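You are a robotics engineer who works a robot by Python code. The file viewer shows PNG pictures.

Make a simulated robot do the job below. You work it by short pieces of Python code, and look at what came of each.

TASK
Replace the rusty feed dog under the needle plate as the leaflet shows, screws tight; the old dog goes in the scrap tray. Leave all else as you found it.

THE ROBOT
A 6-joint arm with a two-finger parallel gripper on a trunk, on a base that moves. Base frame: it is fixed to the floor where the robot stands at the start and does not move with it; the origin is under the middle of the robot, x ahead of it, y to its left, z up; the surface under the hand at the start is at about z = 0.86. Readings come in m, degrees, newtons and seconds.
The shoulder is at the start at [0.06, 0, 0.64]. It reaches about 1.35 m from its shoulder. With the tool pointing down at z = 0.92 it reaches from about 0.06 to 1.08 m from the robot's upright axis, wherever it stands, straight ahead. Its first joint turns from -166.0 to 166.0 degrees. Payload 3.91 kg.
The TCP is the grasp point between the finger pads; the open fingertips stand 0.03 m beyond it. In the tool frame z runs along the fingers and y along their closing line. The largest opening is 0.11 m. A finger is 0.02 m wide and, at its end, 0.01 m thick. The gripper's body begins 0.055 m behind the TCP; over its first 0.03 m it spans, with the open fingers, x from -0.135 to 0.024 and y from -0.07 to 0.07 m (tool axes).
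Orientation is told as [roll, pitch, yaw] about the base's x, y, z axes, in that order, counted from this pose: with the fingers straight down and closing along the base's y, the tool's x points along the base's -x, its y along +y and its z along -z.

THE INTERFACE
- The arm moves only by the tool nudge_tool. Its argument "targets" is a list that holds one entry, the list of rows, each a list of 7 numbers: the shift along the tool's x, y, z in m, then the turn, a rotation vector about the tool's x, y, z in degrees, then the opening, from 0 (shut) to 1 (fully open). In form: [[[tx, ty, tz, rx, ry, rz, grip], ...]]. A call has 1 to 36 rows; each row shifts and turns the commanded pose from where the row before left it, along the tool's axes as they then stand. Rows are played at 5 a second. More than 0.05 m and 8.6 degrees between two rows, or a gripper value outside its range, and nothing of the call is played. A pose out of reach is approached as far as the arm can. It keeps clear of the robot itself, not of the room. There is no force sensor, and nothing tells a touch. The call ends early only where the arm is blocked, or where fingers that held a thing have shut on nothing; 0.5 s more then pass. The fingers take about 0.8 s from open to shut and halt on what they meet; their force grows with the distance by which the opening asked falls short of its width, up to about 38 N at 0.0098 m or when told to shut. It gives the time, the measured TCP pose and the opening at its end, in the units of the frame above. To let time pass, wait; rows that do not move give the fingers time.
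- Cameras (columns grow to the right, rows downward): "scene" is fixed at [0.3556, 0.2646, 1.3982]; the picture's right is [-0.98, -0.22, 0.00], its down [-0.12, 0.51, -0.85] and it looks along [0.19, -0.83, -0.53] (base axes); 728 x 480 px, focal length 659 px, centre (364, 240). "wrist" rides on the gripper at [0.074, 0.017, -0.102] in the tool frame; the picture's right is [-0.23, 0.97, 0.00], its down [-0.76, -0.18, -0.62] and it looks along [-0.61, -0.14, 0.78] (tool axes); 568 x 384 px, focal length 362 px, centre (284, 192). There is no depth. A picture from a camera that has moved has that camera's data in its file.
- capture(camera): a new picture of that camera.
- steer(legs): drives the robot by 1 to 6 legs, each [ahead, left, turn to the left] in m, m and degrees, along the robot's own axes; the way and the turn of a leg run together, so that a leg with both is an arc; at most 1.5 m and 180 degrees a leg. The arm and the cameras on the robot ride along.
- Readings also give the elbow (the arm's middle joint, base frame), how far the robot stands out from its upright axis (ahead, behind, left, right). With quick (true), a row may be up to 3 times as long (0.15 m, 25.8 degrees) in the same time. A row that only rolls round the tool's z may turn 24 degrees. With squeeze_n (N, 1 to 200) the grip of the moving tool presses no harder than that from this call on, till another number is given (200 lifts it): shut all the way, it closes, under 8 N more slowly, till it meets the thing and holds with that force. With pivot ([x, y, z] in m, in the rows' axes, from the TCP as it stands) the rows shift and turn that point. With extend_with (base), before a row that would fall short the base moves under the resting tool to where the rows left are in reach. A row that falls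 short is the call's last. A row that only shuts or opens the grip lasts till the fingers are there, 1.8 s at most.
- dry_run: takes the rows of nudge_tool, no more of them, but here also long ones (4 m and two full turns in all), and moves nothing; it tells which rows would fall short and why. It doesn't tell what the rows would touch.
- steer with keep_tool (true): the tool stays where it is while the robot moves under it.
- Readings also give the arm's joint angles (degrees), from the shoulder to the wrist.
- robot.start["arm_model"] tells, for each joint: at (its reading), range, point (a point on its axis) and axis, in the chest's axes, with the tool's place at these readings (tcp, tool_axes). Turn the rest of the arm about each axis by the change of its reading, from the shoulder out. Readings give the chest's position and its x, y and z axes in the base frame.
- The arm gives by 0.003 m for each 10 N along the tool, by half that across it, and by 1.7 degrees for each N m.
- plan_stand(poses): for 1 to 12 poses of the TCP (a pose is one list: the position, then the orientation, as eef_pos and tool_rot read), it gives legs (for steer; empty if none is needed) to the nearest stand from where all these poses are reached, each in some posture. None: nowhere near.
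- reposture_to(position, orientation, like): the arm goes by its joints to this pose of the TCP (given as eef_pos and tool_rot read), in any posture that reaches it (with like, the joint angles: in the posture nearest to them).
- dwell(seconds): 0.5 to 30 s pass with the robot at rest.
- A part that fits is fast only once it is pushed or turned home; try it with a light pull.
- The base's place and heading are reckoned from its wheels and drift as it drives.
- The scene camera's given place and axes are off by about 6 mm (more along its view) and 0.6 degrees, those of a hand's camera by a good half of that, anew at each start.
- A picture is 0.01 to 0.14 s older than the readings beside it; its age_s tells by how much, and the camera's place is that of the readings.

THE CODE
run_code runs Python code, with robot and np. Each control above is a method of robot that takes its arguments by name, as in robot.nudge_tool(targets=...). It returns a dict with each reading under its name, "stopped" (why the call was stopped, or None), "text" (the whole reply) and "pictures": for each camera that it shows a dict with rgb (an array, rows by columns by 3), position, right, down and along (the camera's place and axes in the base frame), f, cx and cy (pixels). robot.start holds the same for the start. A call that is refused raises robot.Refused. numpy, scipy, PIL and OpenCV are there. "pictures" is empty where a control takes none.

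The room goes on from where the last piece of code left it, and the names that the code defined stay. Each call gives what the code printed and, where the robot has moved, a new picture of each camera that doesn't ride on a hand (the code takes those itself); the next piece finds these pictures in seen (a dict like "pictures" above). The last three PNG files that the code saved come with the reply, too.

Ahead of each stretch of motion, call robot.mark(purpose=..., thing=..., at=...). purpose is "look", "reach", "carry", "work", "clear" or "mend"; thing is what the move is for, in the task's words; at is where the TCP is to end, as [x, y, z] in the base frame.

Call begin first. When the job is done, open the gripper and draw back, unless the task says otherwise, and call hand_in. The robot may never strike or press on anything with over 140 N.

Request:
begin()

```text
The code runs in /workdir/runs/start0.
t: 0.0
eef_pos: [0.3616, -0.6026, 1.1004]
tool_rot: [0.0, -0.1, 0.0]
grip_width: 0.1105
joint angles: [63.5, 7.9, 0.0, 77.7, 0.0, 94.2, -63.5]
elbow: [0.1158, -0.1131, 1.2205]
robot x, y, heading: [0.0023, -0.0014, 0.0]
stands out: [0.501, 0.305, 0.305, 0.672]
chest position: [0.0614, -0.0022, 0.6397]
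chest axes: [[1.0, 0.0, -0.0022], [0.0, 1.0, 0.0024], [0.0022, -0.0024, 1.0]]
at 0 s; pictures: scene
```

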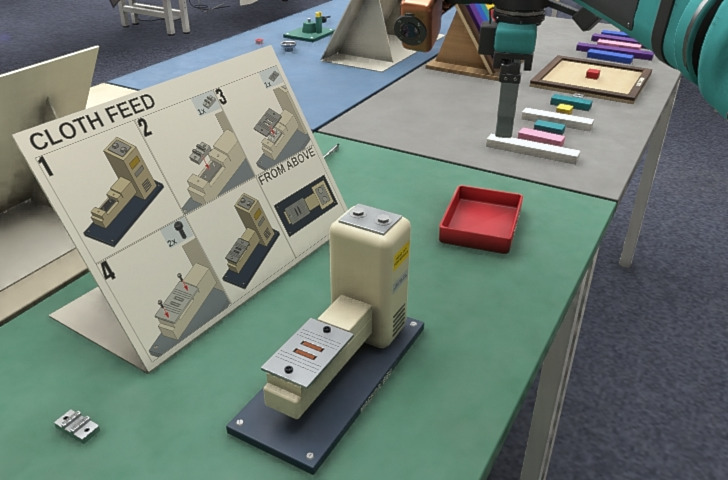

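```python
from PIL import Image
import cv2
print({k:v for k,v in robot.start.items() if k not in('pictures',)})
s=robot.capture(camera='scene')['pictures']['scene']
w=robot.capture(camera='wrist')['pictures']['wrist']
print({k:v for k,v in s.items() if k!='rgb'})
print({k:v for k,v in w.items() if k!='rgb'})
def sv(p,name,box=None,k=2):
    im=Image.fromarray(p['rgb'] if isinstance(p,dict) else p)
    if box: im=im.crop(box)
    im=im.resize((int(im.width*k),int(im.height*k)),Image.BICUBIC)
    im.save(name)
sv(s,'a.png',(0,30,360,380),4)
sv(s,'b.png',(200,170,470,480),4)
sv(w,'w.png')
```

```text
{'stopped': None, 'text': 't: 0.0\neef_pos: [0.3616, -0.6026, 1.1004]\ntool_rot: [0.0, -0.1, 0.0]\ngrip_width: 0.1105\njoint angles: [63.5, 7.9, 0.0, 77.7, 0.0, 94.2, -63.5]\nelbow: [0.1158, -0.1131, 1.2205]\nrobot x, y, heading: [0.0023, -0.0014, 0.0]\nstands out: [0.501, 0.305, 0.305, 0.672]\nchest position: [0.0614, -0.0022, 0.6397]\nchest axes: [[1.0, 0.0, -0.0022], [0.0, 1.0, 0.0024], [0.0022, -0.0024, 1.0]]', 't': 0.0, 'eef_pos': [0.3616, -0.6026, 1.1004], 'tool_rot': [0.0, -0.1, 0.0], 'grip_width': 0.1105, 'joint angles': [63.5, 7.9, 0.0, 77.7, 0.0, 94.2, -63.5], 'elbow': [0.1158, -0.1131, 1.2205], 'robot x, y, heading': [0.0023, -0.0014, 0.0], 'stands out': [0.501, 0.305, 0.305, 0.672], 'chest position': [0.0614, -0.0022, 0.6397], 'chest axes': [[1.0, 0.0, -0.0022], [0.0, 1.0, 0.0024], [0.0022, -0.0024, 1.0]], 'arm_model': {'at': [63.52, 7.87, 0.0, 77.74, 0.03, 94.24, -63.5], 'range': [[-164.0, 164.0], [-84.0, 118.0], [0.0, 0.0], [2.0, 147.0], [-164.0, 164.0], [-115.0, 115.0], [-172.0, 172.0]], 'point': [[-0.0011, 0.0012, -0.1493], [-0.0014, 0.0016, 0.0007], [0.0091, -0.0198, 0.1769], [0.054, -0.1107, 0.5819], [0.1301, -0.2636, 0.642], [0.2955, -0.5956, 0.6717], [0.2957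, -0.596, 0.6017]], 'axis': [[0.0022, -0.0024, -1.0], [0.8951, 0.4459, 0.0009], [0.0, 0.0, 0.0], [0.8951, 0.4459, 0.0009], [0.4444, -0.8923, 0.0798], [0.8951, 0.4459, 0.0013], [0.0038, -0.0047, -1.0]], 'slides': [False, False, False, False, False, False, False], 'tcp': [0.2962, -0.5966, 0.4667], 'tool_axes': [[-1.0, 0.0003, -0.0038], [0.0003, 1.0, -0.0047], [0.0038, -0.0047, -1.0]]}}
{'position': array([0.3556, 0.2646, 1.3982]), 'right': array([-0.9756, -0.2197,  0.    ]), 'down': array([-0.1159,  0.5149, -0.8494]), 'along': array([ 0.1866, -0.8286, -0.5278]), 'f': 659.4, 'cx': 364.0, 'cy': 240.0, 'age_s': 0.045}
{'position': array([ 0.2875, -0.5864,  1.2021]), 'right': array([2.276e-01, 9.738e-01, 3.000e-04]), 'down': array([ 0.7622, -0.1783,  0.6223]), 'along': array([ 0.606 , -0.1414, -0.7828]), 'f': 361.7, 'cx': 284.0, 'cy': 192.0, 'age_s': 0.038}
at 0 s; pictures: a.png, b.png, w.png
```

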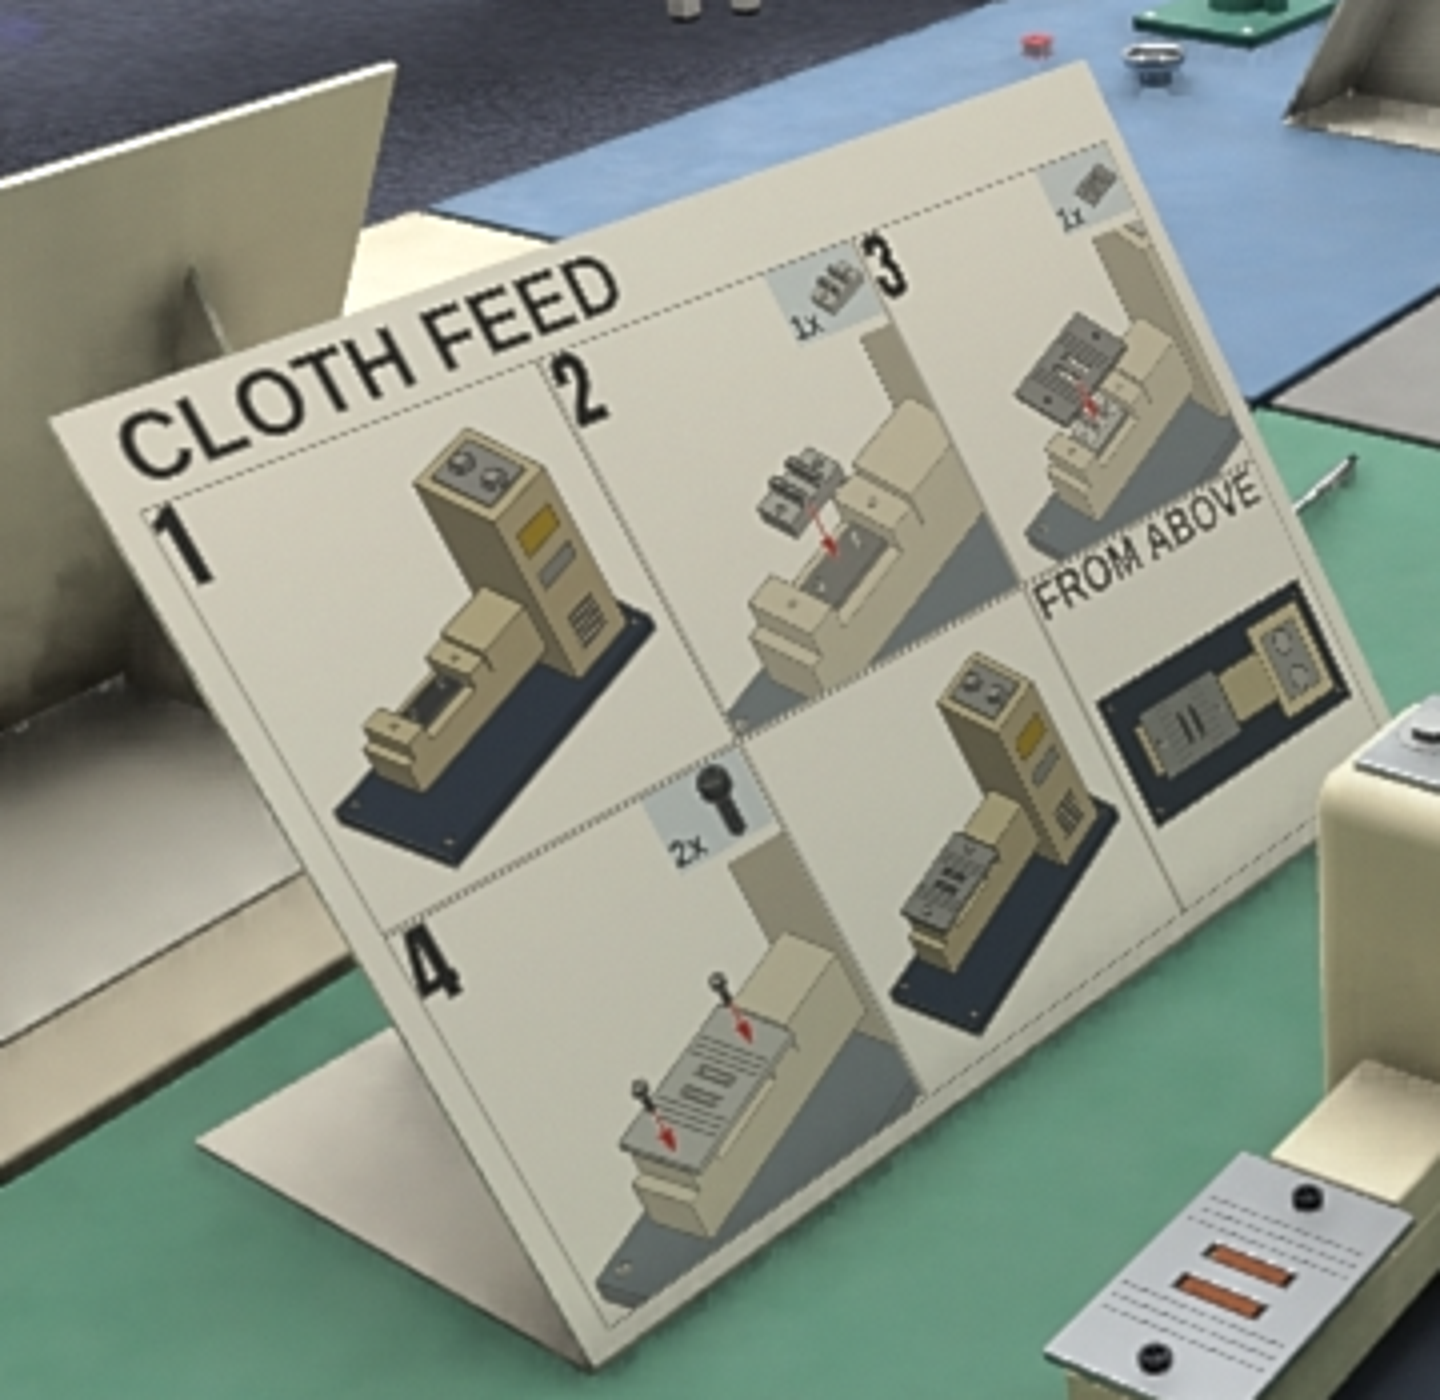

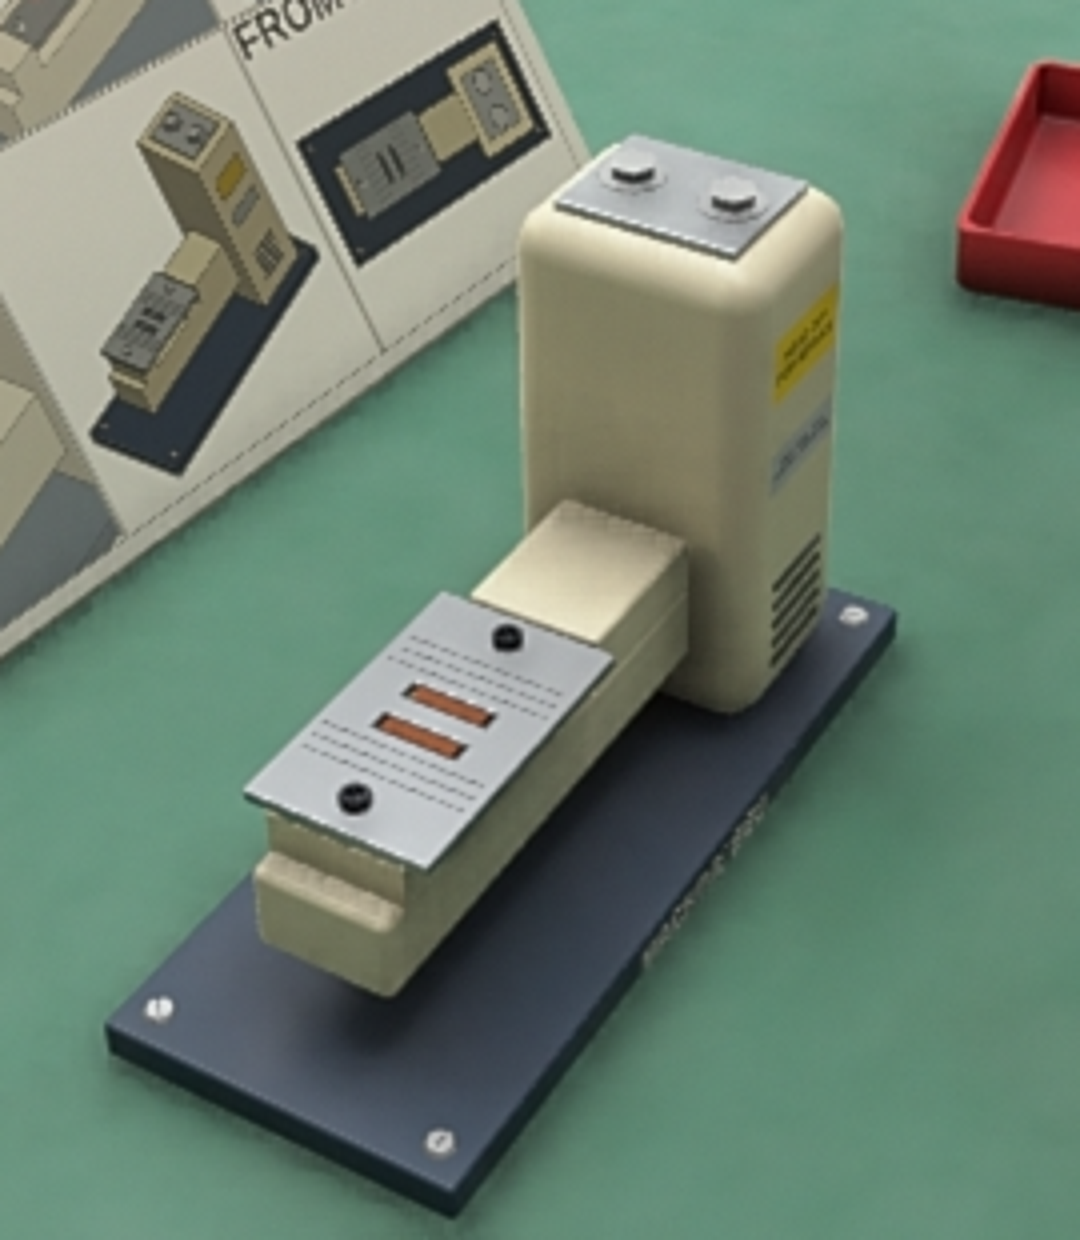

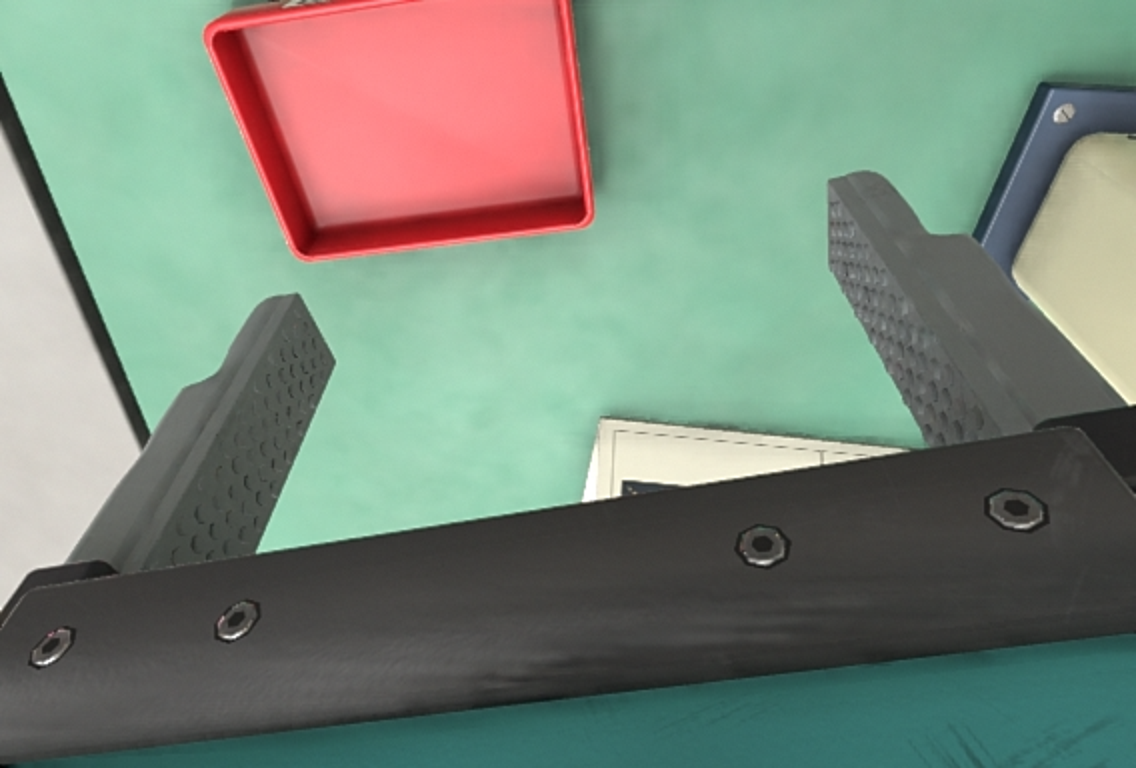

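```python
def ray(p,u,v):
    d=np.array(p['along'])+np.array(p['right'])*(u-p['cx'])/p['f']+np.array(p['down'])*(v-p['cy'])/p['f']
    return np.array(p['position']),d/np.linalg.norm(d)
def onz(p,u,v,z):
    o,d=ray(p,u,v); return o+d*(z-o[2])/d[2]
def proj(p,X):
    r=np.array(X)-np.array(p['position']); a=r@np.array(p['along'])
    return np.array([p['cx']+p['f']*(r@np.array(p['right']))/a,p['cy']+p['f']*(r@np.array(p['down']))/a])
def tri(obs):
    A=np.zeros((3,3));b=np.zeros(3)
    for p,u,v in obs:
        o,d=ray(p,u,v);M=np.eye(3)-np.outer(d,d);A+=M;b+=M@o
    X=np.linalg.solve(A,b)
    return X,[np.round(proj(p,X)-[u,v],1) for p,u,v in obs]
np.set_printoptions(precision=4,suppress=True)
s0,w0=s,w
for n,(u,v) in dict(newdog=(77,428),rodtip=(338,145),rod2=(325,156),base1=(227,434),base2=(314,474),base3=(424,328),trayFL=(441,242),trayFR=(508,253),leafL=(149,372),leafback=(49,315),leafR=(349,214),tablecorner=(617,201),tableedge=(485,478)).items():
    print(n,onz(s,u,v,0.86))
print(tri([(s,413,324),(w,532,57)]))
print(tri([(s,458,186),(w,150,130)]))
print(tri([(s,440,227),(w,296,111)]))
sv(s,'a.png',(290,110,400,200),10)
sv(s,'b.png',(40,390,120,460),12)
sv(s,'c.png',(380,0,728,260),4)
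```

```text
newdog [ 0.7597 -0.1451  0.86  ]
rodtip [ 0.6765 -0.9223  0.86  ]
rod2 [ 0.6879 -0.8657  0.86  ]
base1 [ 0.6014 -0.1724  0.86  ]
base2 [ 0.498  -0.1438  0.86  ]
base3 [ 0.4247 -0.39    0.86  ]
trayFL [ 0.429  -0.6007  0.86  ]
trayFR [ 0.3272 -0.5917  0.86  ]
leafL [ 0.727  -0.2397  0.86  ]
leafback [ 0.9068 -0.3087  0.86  ]
leafR [ 0.5879 -0.6542  0.86  ]
tablecorner [ 0.1518 -0.7985  0.86  ]
tableedge [ 0.3335 -0.176   0.86  ]
(array([ 0.4421, -0.39  ,  0.8656]), [array([-2.4, -1.3]), array([ 0.6, -4. ])])
(array([ 0.4234, -0.7537,  0.8832]), [array([-1.9, -1.4]), array([-0.3, -4.2])])
(array([ 0.4363, -0.6095,  0.8834]), [array([-2.1, -1.4]), array([-0.1, -4.2])])
at 0 s; pictures: a.png, b.png, c.png
```

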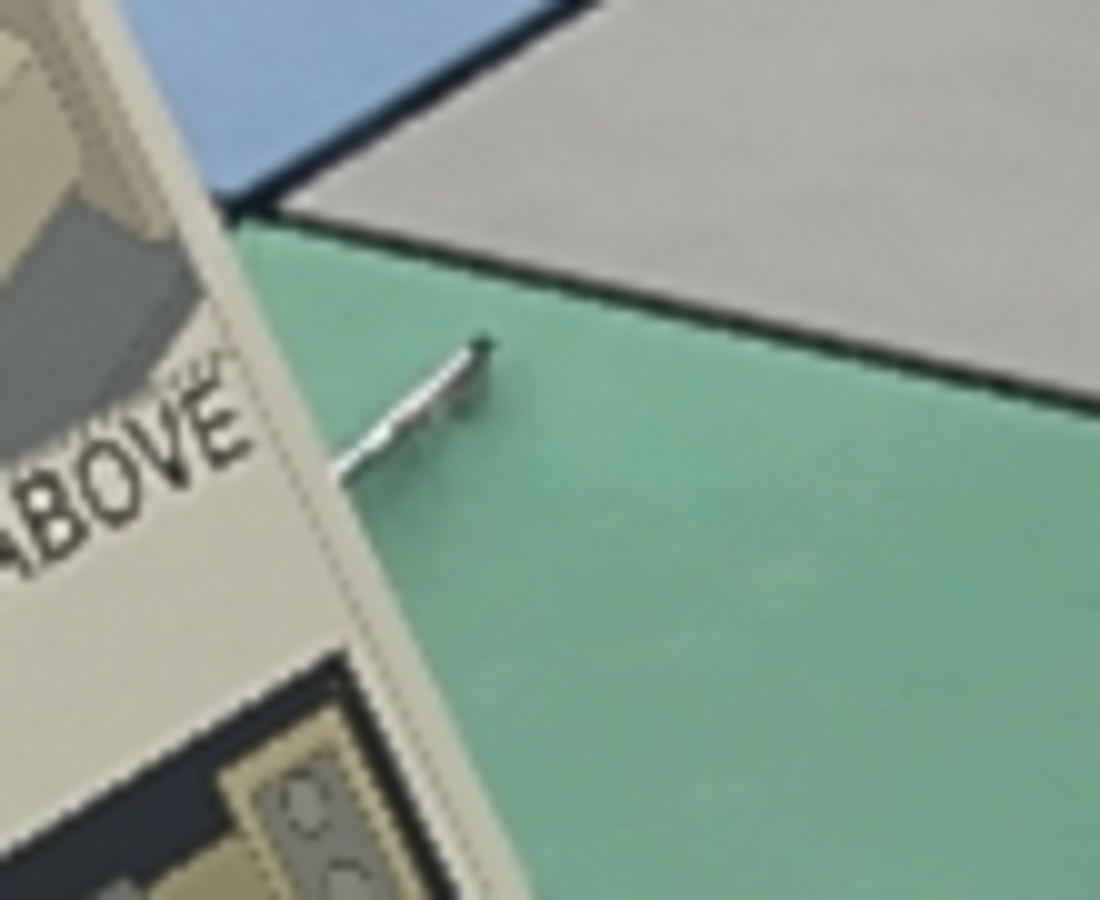

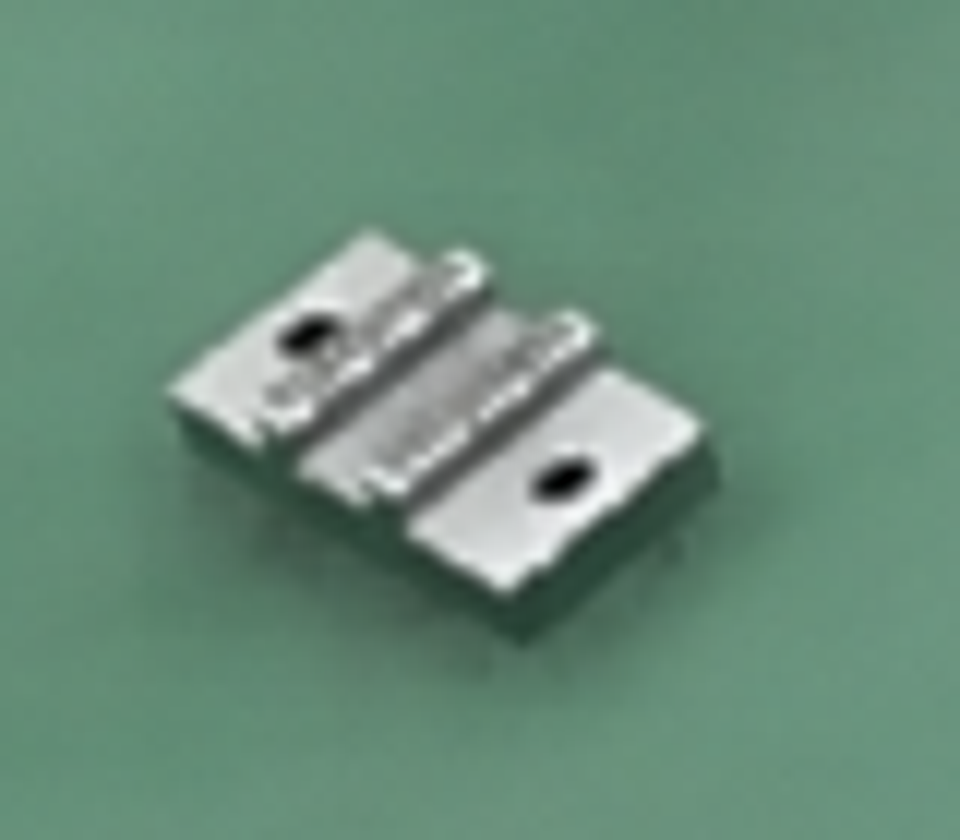

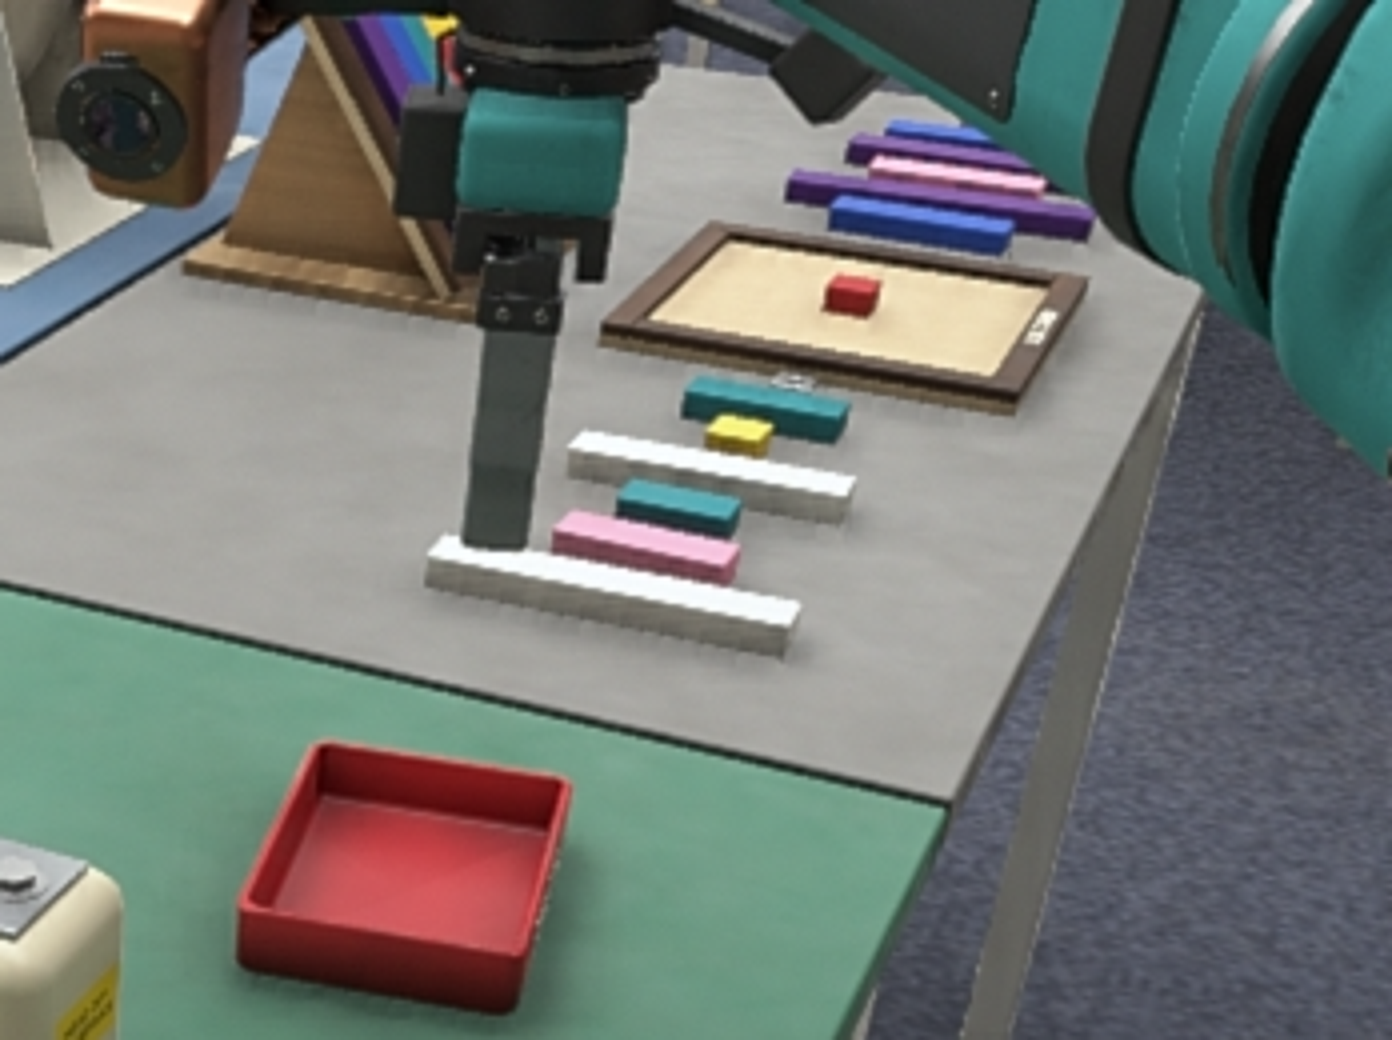

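```python
from scipy.spatial.transform import Rotation as Rot, Slerp
R0=np.diag([-1.,1,-1])
def Rrpy(rpy): return Rot.from_euler('xyz',rpy,degrees=True).as_matrix()@R0
def rpyR(R): return Rot.from_matrix(R@R0.T).as_euler('xyz',degrees=True)
def onplane(p,u,v,P,n):
    o,d=ray(p,u,v); return o+d*((np.array(P)-o)@n)/(d@n)
L=onz(s,149,372,.86);Rr=onz(s,349,214,.86);e=(Rr-L)/np.linalg.norm(Rr-L)
print(onplane(s,13,134,L,e),onplane(s,271,45,Rr,e))
# machine: centre plane
b1,b2,b3=onz(s,227,434,.86),onz(s,314,474,.86),onz(s,424,328,.86)
ax=(b3-b2)/np.linalg.norm(b3-b2); n=np.cross(ax,[0,0,1]); mid=(b1+b2)/2
print(ax,np.degrees(np.arctan2(ax[1],ax[0])),np.linalg.norm(b1-b2),np.linalg.norm(b3-b2))
for nme,(u,v) in dict(s1=(288.7,369.5),s2=(327,329.5),top=(370,219)).items(): print(nme,onplane(s,u,v,mid,n))
am=robot.start['arm_model']
def fk(q,full=False):
    T=np.eye(4);pts=[]
    for i in range(7):
        a=np.array(am['axis'][i]);P=np.array(am['point'][i])
        pts.append((T@np.r_[P,1])[:3])
        if np.linalg.norm(a)<.5: continue
        R=Rot.from_rotvec(a/np.linalg.norm(a)*np.radians(q[i]-am['at'][i])).as_matrix()
        M=np.eye(4);M[:3,:3]=R;M[:3,3]=P-R@P;T=T@M
    tcp=(T@np.r_[am['tcp'],1])[:3];R=T[:3,:3]@np.array(am['tool_axes']).T
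    C=np.array(last['chest axes']).T;c=np.array(last['chest position'])
    if full: return c+C@tcp,C@R,[c+C@p for p in pts]
    return c+C@tcp,C@R
last=robot.start
print(fk(last['joint angles'],True))
print(robot.dry_run(targets=[[[-0.19,-0.2,0,0,0,0,0.6]]]))
```

```text
[ 0.8546 -0.2825  1.1287] [ 0.7189 -0.6982  1.1178]
[-0.2853 -0.9584  0.    ] -106.57491191406407 0.10726731484368396 0.2569310672174721
s1 [ 0.5374 -0.1994  0.9393]
s2 [ 0.5168 -0.2687  0.9387]
top [ 0.4895 -0.3605  1.0286]
(array([ 0.3589, -0.6003,  1.1043]), array([[-1.    , -0.    ,  0.0015],
       [-0.    ,  1.    , -0.0033],
       [-0.0015, -0.0033, -1.    ]]), [array([ 0.06  , -0.0006,  0.4904]), array([ 0.06  , -0.0006,  0.6404]), array([ 0.0709, -0.0225,  0.8165]), array([ 0.1169, -0.1145,  1.2211]), array([ 0.1931, -0.2676,  1.2807]), array([ 0.3587, -0.5996,  1.3093]), array([ 0.3588, -0.5999,  1.2393])])
{'stopped': None, 'text': 'would fall short: row 1 (row 1: joint 5 at its end (1 is at the shoulder); short by 0.012 m and 0.0 degrees; no clear posture reaches the last pose from here; it does with the base 0.0 m ahead and -0.2 to the left; it does with the tool turned by [-21.0, -21.0, 0.0] degrees about the base axes; with extend_with the robot looks for a place from which the rows are in reach)', 'would fall short': 'row 1 (row 1: joint 5 at its end (1 is at the shoulder); short by 0.012 m and 0.0 degrees; no clear posture reaches the last pose from here; it does with the base 0.0 m ahead and -0.2 to the left; it does with the tool turned by [-21.0, -21.0, 0.0] degrees about the base axes; with extend_with the robot looks for a place from which the rows are in reach)', 'pictures': {}}
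at 0 s; pictures: scene
```

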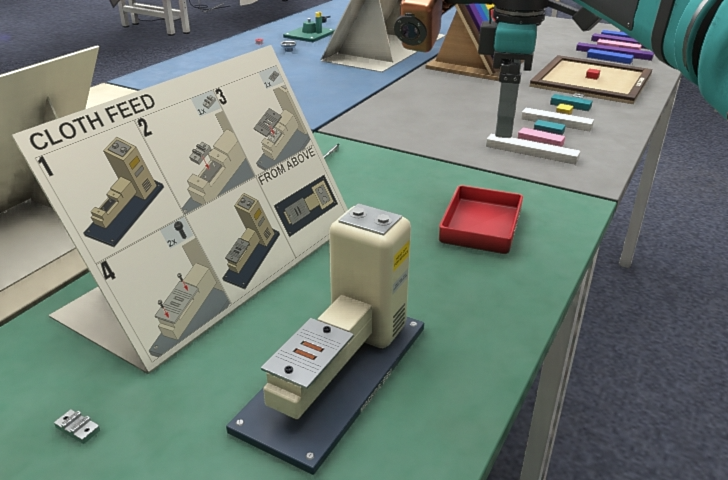

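```python
from scipy.optimize import least_squares
cmd=dict(p=np.array(last['eef_pos']),R=Rrpy(last['tool_rot']),g=1.0)
LIM=np.array(am['range'])
def ik(p,R,q0):
    idx=[0,1,3,4,5,6];q0=np.array(q0,float)
    def f(x):
        q=q0.copy();q[idx]=x;pp,RR=fk(q)
        return np.r_[(pp-p)*5,Rot.from_matrix(RR@R.T).as_rotvec(),(x-q0[idx])*1e-5]
    r=least_squares(f,q0[idx]);q=q0.copy();q[idx]=r.x
    return q,np.linalg.norm(r.fun[:6])
Rt=Rrpy(last['tool_rot']);pt=np.array(last['eef_pos'])
CAM=dict(position=Rt.T@(w0['position']-pt),right=Rt.T@w0['right'],down=Rt.T@w0['down'],along=Rt.T@w0['along'])
print(CAM)
def camat(p,R,C=None):
    C=C or CAM
    return dict(position=np.array(p)+R@C['position'],right=R@C['right'],down=R@C['down'],along=R@C['along'],f=C.get('f',361.7),cx=284.,cy=192.)
def plan(wps,step=0.04,ang=8.0,start=None):
    """wps: list of (p,R,g[,step]) -> absolute poses per row"""
    c=start or cmd;p,R,g=c['p'].copy(),c['R'].copy(),c['g'];out=[]
    for wp in wps:
        p1=p if wp[0] is None else np.array(wp[0],float);R1=R if wp[1] is None else wp[1];g1=g if wp[2] is None else wp[2]
        st=wp[3] if len(wp)>3 else step
        rv=Rot.from_matrix(R.T@R1).as_rotvec()
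        n=max(1,int(np.ceil(max(np.linalg.norm(p1-p)/st,np.degrees(np.linalg.norm(rv))/ang)-1e-6)))
        for i in range(1,n+1):
            t=i/n;out.append((p+(p1-p)*t,R@Rot.from_rotvec(rv*t).as_matrix(),g+(g1-g)*t))
        p,R,g=p1,R1,g1
    return out
def torows(poses):
    p,R=cmd['p'],cmd['R'];rows=[]
    for p1,R1,g in poses:
        rows.append([float(x) for x in np.r_[R.T@(p1-p),Rot.from_matrix(R.T@R1).as_rotvec(degrees=True),np.clip(g,0,1)]]);p,R=p1,R1
    return rows
def check(poses,q=None,verbose=True):
    q=np.array(last['joint angles'] if q is None else q,float);Q=[]
    for p,R,g in poses:
        q,e=ik(p,R,q);Q.append(q)
        if e>0.01 or (q<LIM[:,0]-1e-6).any() or (q>LIM[:,1]+1e-6).any(): print('  limit?',np.round(p,3),np.round(q),round(e,3))
    Q=np.array(Q)
    if verbose: print('n',len(Q),'end',np.round(Q[-1]),'min',np.round(Q.min(0)),'max',np.round(Q.max(0)))
    return Q
def status():
    Rm=Rrpy(last['tool_rot'])
    print('t',last['t'],'pos',last['eef_pos'],'rot',last['tool_rot'],'w',last['grip_width'],'q',last['joint angles'],'stopped',last['stopped'],'| err mm',np.round((np.array(last['eef_pos'])-cmd['p'])*1e3,1),'deg',np.round(Rot.from_matrix(Rm@cmd['R'].T).as_rotvec(degrees=True),1))
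def play(poses,quiet=False,**kw):
    global last
    for i in range(0,len(poses),36):
        ch=poses[i:i+36]
        last=robot.nudge_tool(targets=[torows(ch)],**kw)
        cmd.update(p=ch[-1][0].copy(),R=ch[-1][1].copy(),g=ch[-1][2])
        if last['stopped'] or 'short' in last['text']:
            print(last['text']);status();return False
    if not quiet: status()
    return True
def wcap(name='w.png',box=None,k=2):
    p=robot.capture(camera='wrist')['pictures']['wrist'];p['tp']=np.array(last['eef_pos']);p['tR']=Rrpy(last['tool_rot']);p['gw']=last['grip_width']
    if name: sv(p,name,box,k)
    return p
def scap(name=None,box=None,k=2):
    p=robot.capture(camera='scene')['pictures']['scene'];p['tp']=np.array(last['eef_pos']);p['tR']=Rrpy(last['tool_rot'])
    if name: sv(p,name,box,k)
    return p
for P,y in [((0.56,-0.78,1.05),-35),((0.56,-0.76,1.06),-25),((0.54,-0.76,1.06),-20)]:
    c=camat(P,Rrpy([0,0,y]))
    print([np.round(proj(c,X)) for X in [(0.672,-0.9,.87),(0.69,-.8,.87),(0.71,-.7,.87)]])
    check(plan([(P,Rrpy([0,0,y]),1)]))
```

```text
{'position': array([ 0.0739,  0.0162, -0.1018]), 'right': array([-0.2276,  0.9738,  0.0001]), 'down': array([-0.7633, -0.1783, -0.621 ]), 'along': array([-0.6046, -0.1414,  0.7839])}
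[array([288., 205.]), array([376., 153.]), array([489.,  88.])]
n 7 end [ 57.  39.   0.  37.   0. 105. -22.] min [ 57.  12.   0.  37.   0.  94. -57.] max [ 62.  39.   0.  74.   0. 105. -22.]
[array([247., 206.]), array([335., 169.]), array([440., 127.])]
n 7 end [ 57.  36.   0.  40.   0. 104. -32.] min [ 57.  12.   0.  40.   0.  94. -59.] max [ 62.  36.   0.  74.   0. 104. -32.]
[array([243., 215.]), array([333., 186.]), array([436., 154.])]
n 7 end [ 58.  34.   0.  43.   0. 102. -38.] min [ 58.  11.   0.  43.   0.  94. -60.] max [ 62.  34.   0.  74.   0. 102. -38.]
at 0 s; pictures: none, as the robot has not moved
```

```python
P=(0.56,-0.755,1.06)
robot.mark(purpose='reach',thing='screwdriver',at=list(P))
play(plan([(P,Rrpy([0,0,-25]),1)]))
w1=wcap();s1=scap()
```

```text
t 2.9 pos [0.5577, -0.7539, 1.0614] rot [-0.1, -0.1, -25.0] w 0.1105 q [56.6, 34.5, 0.0, 42.3, 0.1, 102.8, -31.8] stopped None | err mm [-2.3  1.1  1.4] deg [-0.1 -0.  -0. ]
at 3 s; pictures: scene, w.png
```

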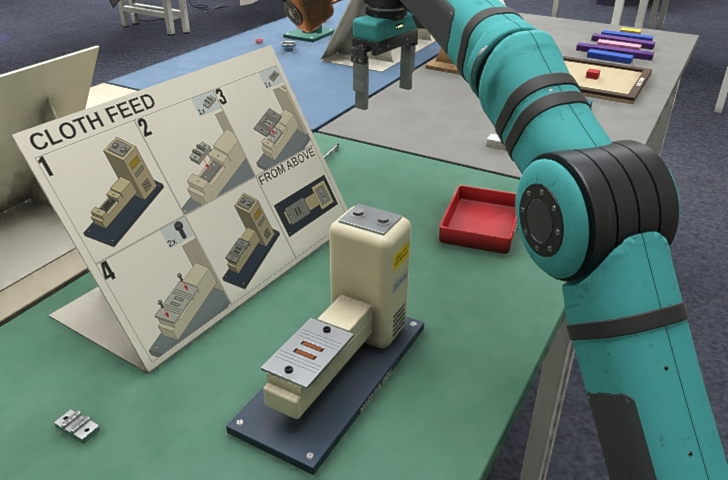

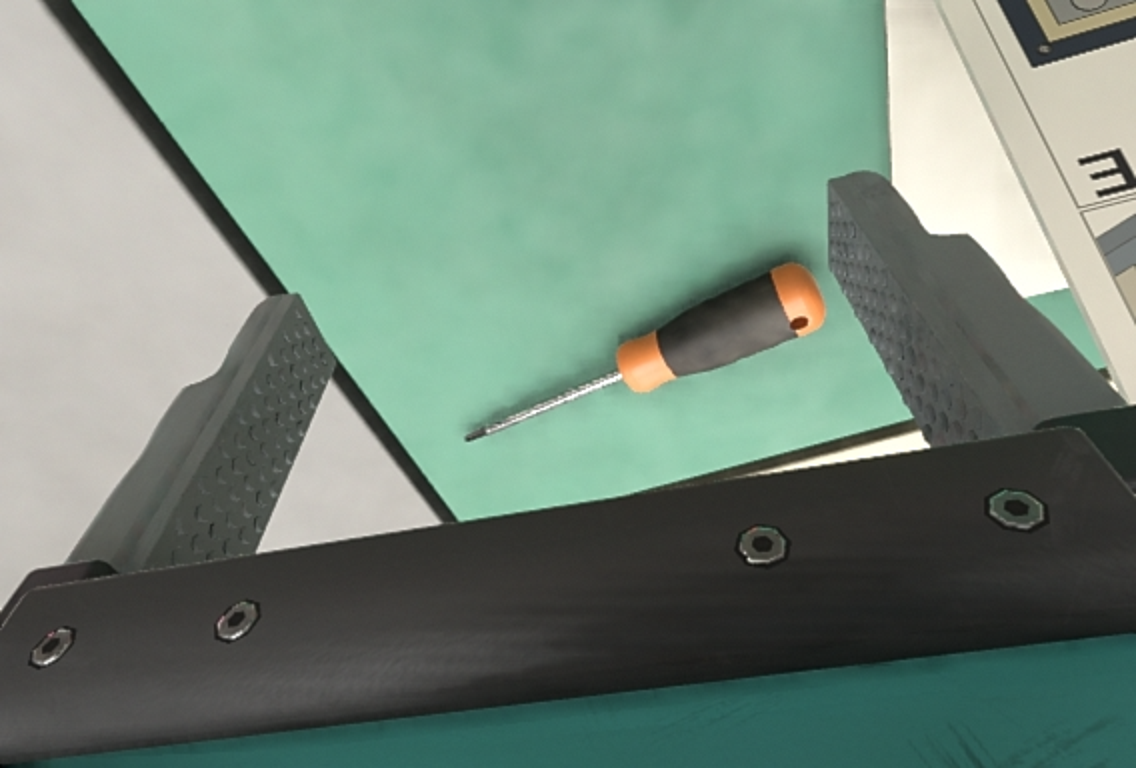

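```python
sv(w1,'a.png',(220,115,430,235),7)
sv(w1,'b.png',(225,200,265,230),24)
print(tri([(s0,338.5,144.3),(w1,232.7,219.7)]))
for z in (0.86,0.875):
  for nme,(u,v) in dict(tip=(232.7,219.7),neck=(310,186),butt=(410,146),hA=(372,141),hB=(382,175),base1=(445,90),base2=(443,0),base3=(513,148),base4=(534,145)).items(): print(z,nme,onz(w1,u,v,z))
print(last['text'])
```

```text
(array([ 0.6786, -0.9262,  0.8612]), [array([-1. , -0.7]), array([-1.2, -1.9])])
0.86 tip [ 0.6823 -0.928   0.86  ]
0.86 neck [ 0.697  -0.8305  0.86  ]
0.86 butt [ 0.7169 -0.7255  0.86  ]
0.86 hA [ 0.6892 -0.7517  0.86  ]
0.86 hB [ 0.7311 -0.7637  0.86  ]
0.86 base1 [ 0.6834 -0.6761  0.86  ]
0.86 base2 [ 0.6148 -0.6492  0.86  ]
0.86 base3 [ 0.7809 -0.6474  0.86  ]
0.86 base4 [ 0.7899 -0.6303  0.86  ]
0.875 tip [ 0.673  -0.9171  0.875 ]
0.875 neck [ 0.6871 -0.8244  0.875 ]
0.875 butt [ 0.706  -0.7246  0.875 ]
0.875 hA [ 0.6797 -0.7496  0.875 ]
0.875 hB [ 0.7195 -0.7609  0.875 ]
0.875 base1 [ 0.6741 -0.6777  0.875 ]
0.875 base2 [ 0.6089 -0.6521  0.875 ]
0.875 base3 [ 0.7668 -0.6504  0.875 ]
0.875 base4 [ 0.7754 -0.6342  0.875 ]
t: 2.9
eef_pos: [0.5577, -0.7539, 1.0614]
tool_rot: [-0.1, -0.1, -25.0]
grip_width: 0.1105
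joint angles: [56.6, 34.5, 0.0, 42.3, 0.1, 102.8, -31.8]
elbow: [0.2636, -0.3093, 1.1023]
joints allow a turn about the tool's z of: [190.0, -130.0]
robot x, y, heading: [0.0023, -0.0014, 0.0]
stands out: [0.72, 0.305, 0.305, 0.822]
chest position: [0.063, -0.0017, 0.6399]
chest axes: [[1.0, 0.0, -0.0035], [0.0, 1.0, 0.0039], [0.0035, -0.0039, 1.0]]
at 3 s; pictures: a.png, b.png
```

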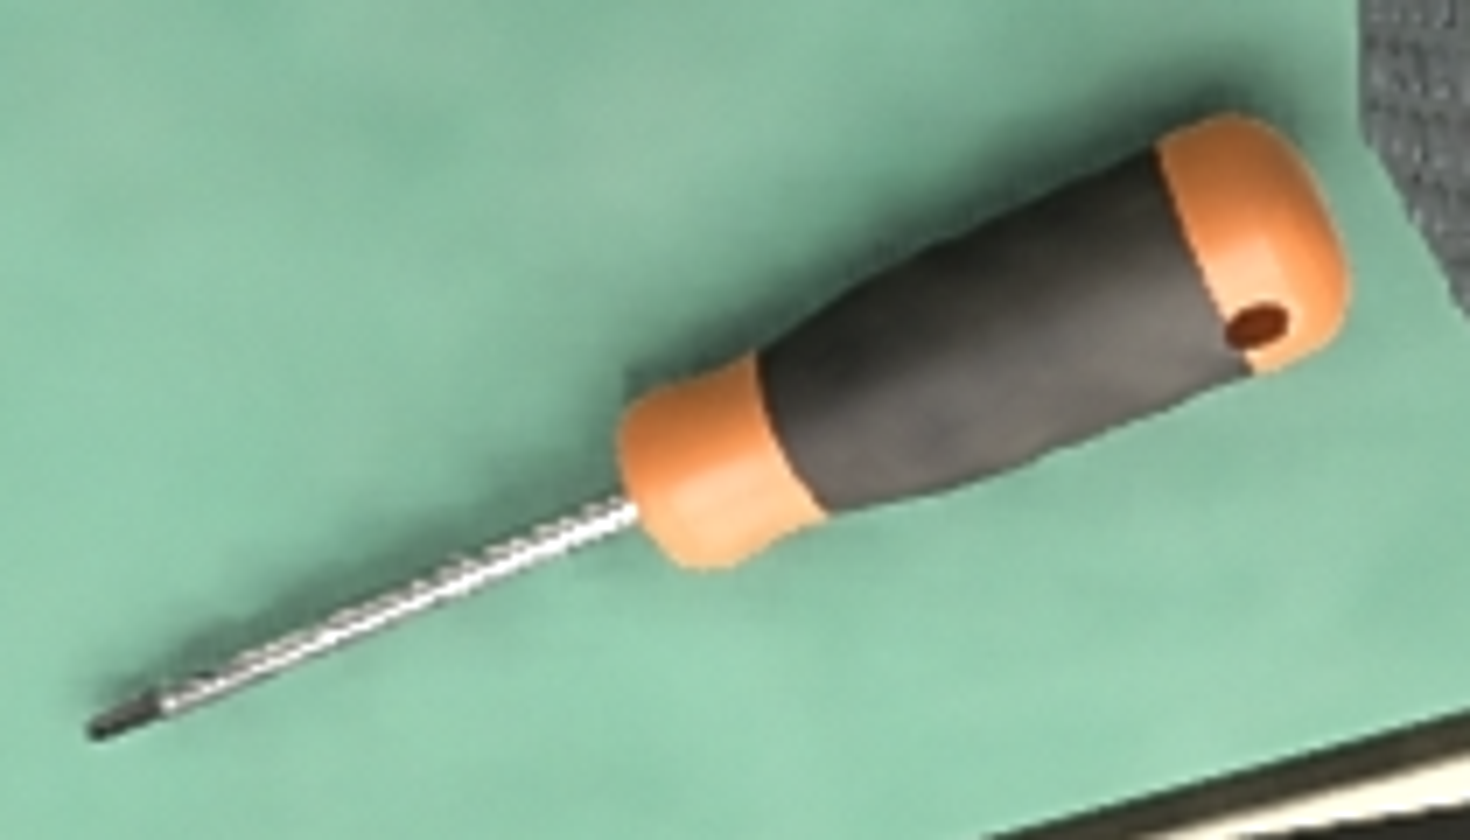

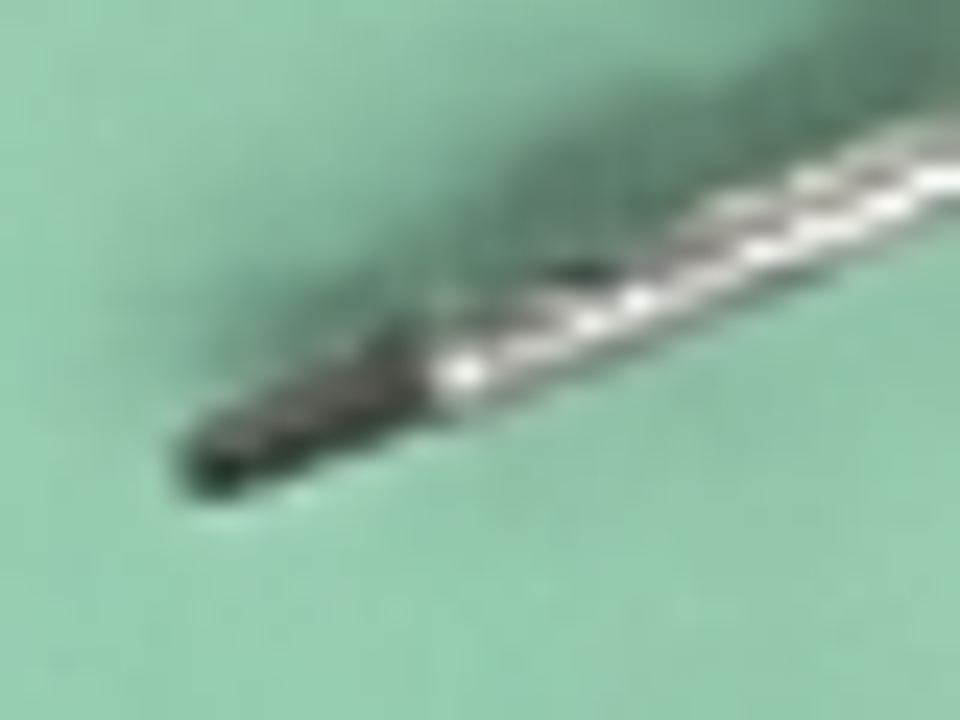

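```python
def plane_of(p,a,b):
    o,d1=ray(p,*a);_,d2=ray(p,*b);n=np.cross(d1,d2);return o,n/np.linalg.norm(n)
o,n=plane_of(w1,(458,0),(562,203))
print('leaflet edge',onplane(s0,271,45,o,n),onplane(s0,310,129,o,n),onplane(s0,346,208,o,n))
def totool(p,X): return p['tR'].T@(X-p['tp'])
s0['tp']=w0['tp']=np.array(robot.start['eef_pos']);s0['tR']=w0['tR']=Rrpy(robot.start['tool_rot'])
for uv in [(573,18),(585,31),(601,19),(583,7)]: print('cam',totool(s0,onplane(s0,*uv,(0,-0.57,0),np.array([0,1,0]))))
for uv in [(420,51),(394,30),(402,48),(432,49)]: print('orange',totool(s0,onplane(s0,*uv,(0,-0.6,0),np.array([0,1,0]))),totool(s0,onplane(s0,*uv,(0,-0.56,0),np.array([0,1,0]))))
for sp in (s0,s1):
  print([np.round(proj(sp,sp['tp']+sp['tR']@np.array(X)),1) for X in [(0.01,0.065,0.03),(-0.01,0.065,0.03),(0.01,-0.055,0.03),(-0.01,-0.055,0.03)]])
sv(s1,'a.png',(270,0,450,120),8)
```

```text
leaflet edge [ 0.7152 -0.6884  1.1207] [ 0.6525 -0.6669  0.9987] [ 0.5905 -0.6452  0.8759]
cam [ 0.0709  0.0326 -0.1096]
cam [ 0.087   0.0326 -0.0954]
cam [ 0.1026  0.0326 -0.1101]
cam [ 0.0801  0.0326 -0.1226]
orange [-0.1131  0.0026 -0.0505] [-0.1076  0.0426 -0.0619]
orange [-0.1486  0.0026 -0.0757] [-0.1415  0.0426 -0.0859]
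orange [-0.1373  0.0026 -0.0529] [-0.1307  0.0426 -0.0642]
orange [-0.0974  0.0026 -0.0541] [-0.0927  0.0426 -0.0654]
[array([505.9, 134.3]), array([490. , 132.9]), array([509.4, 102. ]), array([495.1, 100.9])]
[array([360.6, 107.8]), array([350.6, 105. ]), array([404.6,  87.4]), array([394.9,  85. ])]
at 3 s; pictures: a.png
```

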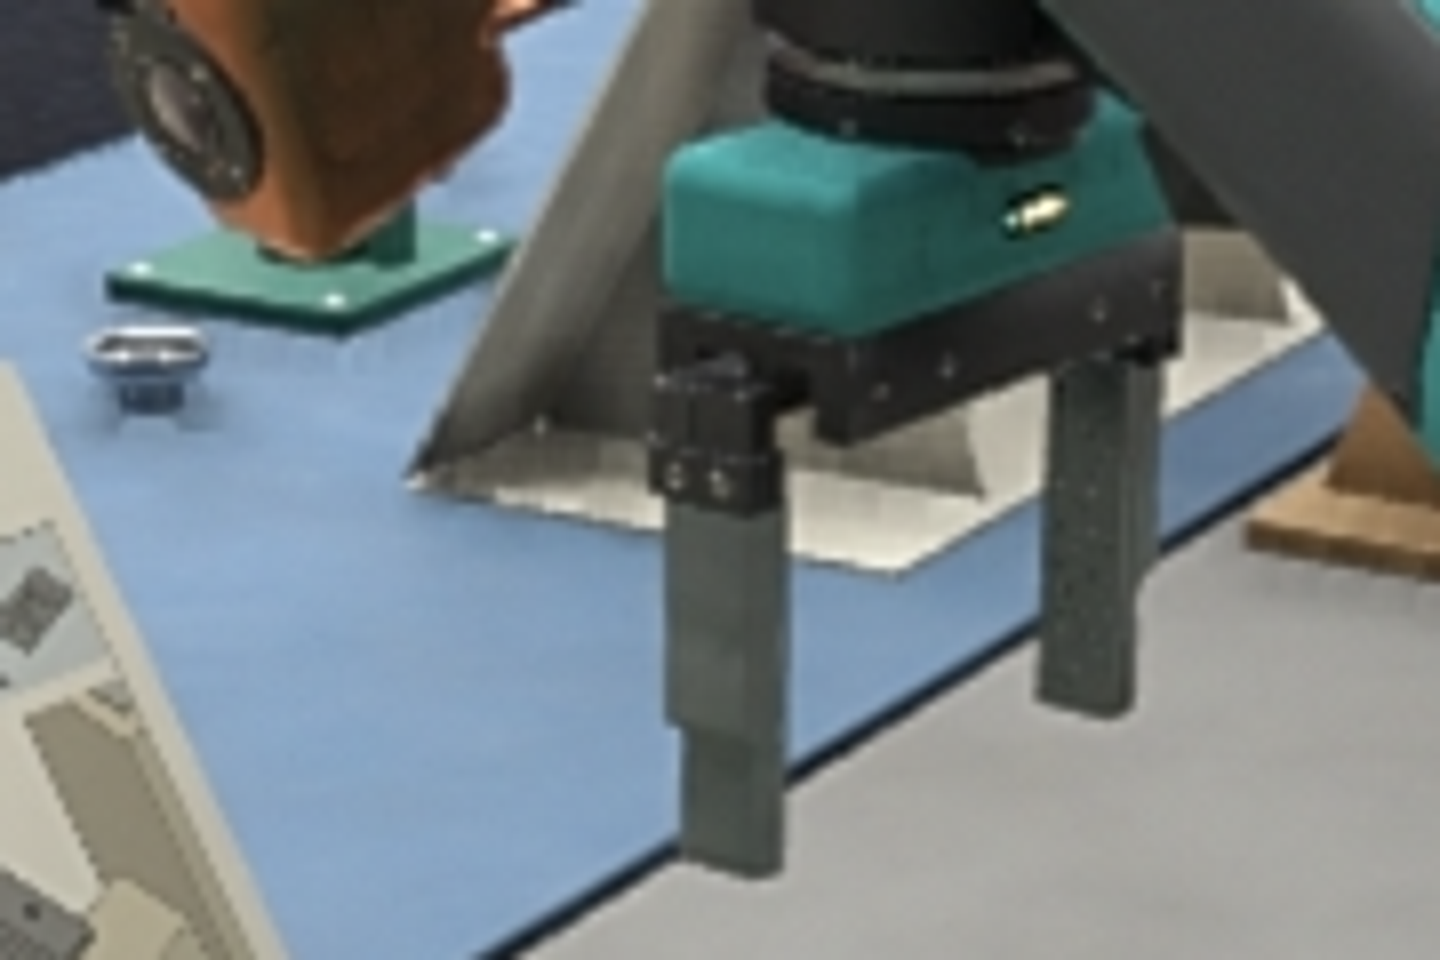

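```python
TH=np.radians(-16.4);U=np.array([np.cos(TH),np.sin(TH),0]);V=np.array([-np.sin(TH),np.cos(TH),0]);Z=np.array([0,0,1.])
def uv(u,v,z): return U*u+V*v+Z*z
def touv(p): return np.array([p@U,p@V,p[2]])
def clear(q,d):
    _,_,pts=fk(q,True);m=9
    for a,b in((1,2),(2,3),(3,4),(4,5)):
        for t in np.linspace(0,1,30):
            x=touv(pts[a]*(1-t)+pts[b]*t+d);m=min(m,np.hypot(max(0.369-x[0],0),max(x[2]-0.86,0.80-x[2],0)))
    return round(m,3)
for d in (np.zeros(3),np.array([-0.10,-0.25,0])):
  print('base',d)
  for nme,P,R,q0 in [('driver',(0.695,-0.79,0.897),Rrpy([0,0,-100]),None),('driver up',(0.695,-0.79,0.95),Rrpy([0,0,-100]),None),('edge top',uv(0.425,0.13,0.897),Rrpy([0,0,-16.4]),[-20,0,0,110,0,70,30]),
     ('edge 45',uv(0.41,0.13,0.885),Rrpy([0,-45,-16.4]),[-30,0,0,130,40,50,0]),('edge hor',uv(0.40,0.13,0.876),Rrpy([0,-90,-16.4]),[-45,0,0,140,100,70,-50]),
     ('screw',(0.537,-0.2,1.1),Rrpy([0,0,0]),None),('dog',(0.76,-0.145,0.89),Rrpy([0,0,0]),None),('tray',(0.37,-0.68,0.91),Rrpy([0,0,0]),None)]:
    q,e=ik(np.array(P)-d,R,q0 or last['joint angles']);print(nme,np.round(q),round(e,4),clear(q,d))
```

```text
base [0. 0. 0.]
driver [51. 48.  0. 36.  0. 96. 49.] 0.0 0.056
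driver up [ 51.  52.   0.  23.   0. 105.  49.] 0.0 0.029
edge top [ -1. -20.   0. 126.  -0.  73.  17.] 0.0 0.242
edge 45 [-12. -35.   0. 143. -35.  36.  51.] 0.0 0.199
edge hor [-23. -34.   0. 160.  55. -51. -42.] 0.0 0.175
screw [ 23.  -7.   0.  95.  -0.  93. -23.] 0.0 0.327
dog [ 12.  13.   0.  94.  -0.  73. -12.] 0.0 0.235
tray [ 66.  15.   0.  88.   0.  76. -66.] 0.0 0.255
base [-0.1  -0.25  0.  ]
driver [36. 33.  0. 63. -0. 84. 64.] 0.0 0.151
driver up [36. 33.  0. 57. -0. 90. 64.] 0.0 0.149
edge top [-28.  -3.   0. 112.  -0.  71.  44.] 0.0 0.242
edge 45 [-42. -11.   0. 127. -52.  50.  89.] 0.0 0.199
edge hor [-51.  -5.   0. 140.  73. -74. -42.] 0.0 0.175
screw [-5. -1.  0. 89. -0. 93.  5.] 0.0 0.334
dog [-8. 22.  0. 81. -0. 77.  8.] 0.0 0.224
tray [ 46.   1.   0. 106.   0.  73. -46.] 0.0 0.255
at 3 s; pictures: none, as the robot has not moved
```

```python
robot.mark(purpose='reach',thing='screwdriver',at=[0.695,-0.79,0.897])
last=robot.steer(legs=[[-0.10,-0.25,0]],keep_tool=True)
print(last['text'])
w2=wcap();s2=scap()
print({k:v for k,v in s2.items() if k!='rgb'})
```

```text
t: 8.8
eef_pos: [0.5582, -0.7547, 1.06]
tool_rot: [-0.1, -0.1, -24.9]
grip_width: 0.1105
joint angles: [40.2, 18.6, 0.0, 67.5, 0.0, 93.6, -15.3]
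elbow: [0.1383, -0.4028, 1.1865]
robot x, y, heading: [-0.1, -0.2473, 0.2]
stands out: [0.82, 0.305, 0.305, 0.572]
chest position: [-0.0363, -0.2528, 0.6382]
chest axes: [[1.0, 0.0004, -0.0037], [-0.0004, 1.0, 0.0023], [0.0037, -0.0023, 1.0]]
{'position': array([0.3556, 0.2646, 1.3982]), 'right': array([-0.9756, -0.2197,  0.    ]), 'down': array([-0.1159,  0.5149, -0.8494]), 'along': array([ 0.1866, -0.8286, -0.5278]), 'f': 659.4, 'cx': 364.0, 'cy': 240.0, 'age_s': 0.027, 'tp': array([ 0.5582, -0.7547,  1.06  ]), 'tR': array([[-0.907 ,  0.421 ,  0.0008],
       [ 0.421 ,  0.907 , -0.0023],
       [-0.0017, -0.0017, -1.    ]])}
at 9 s; pictures: scene, w.png
```

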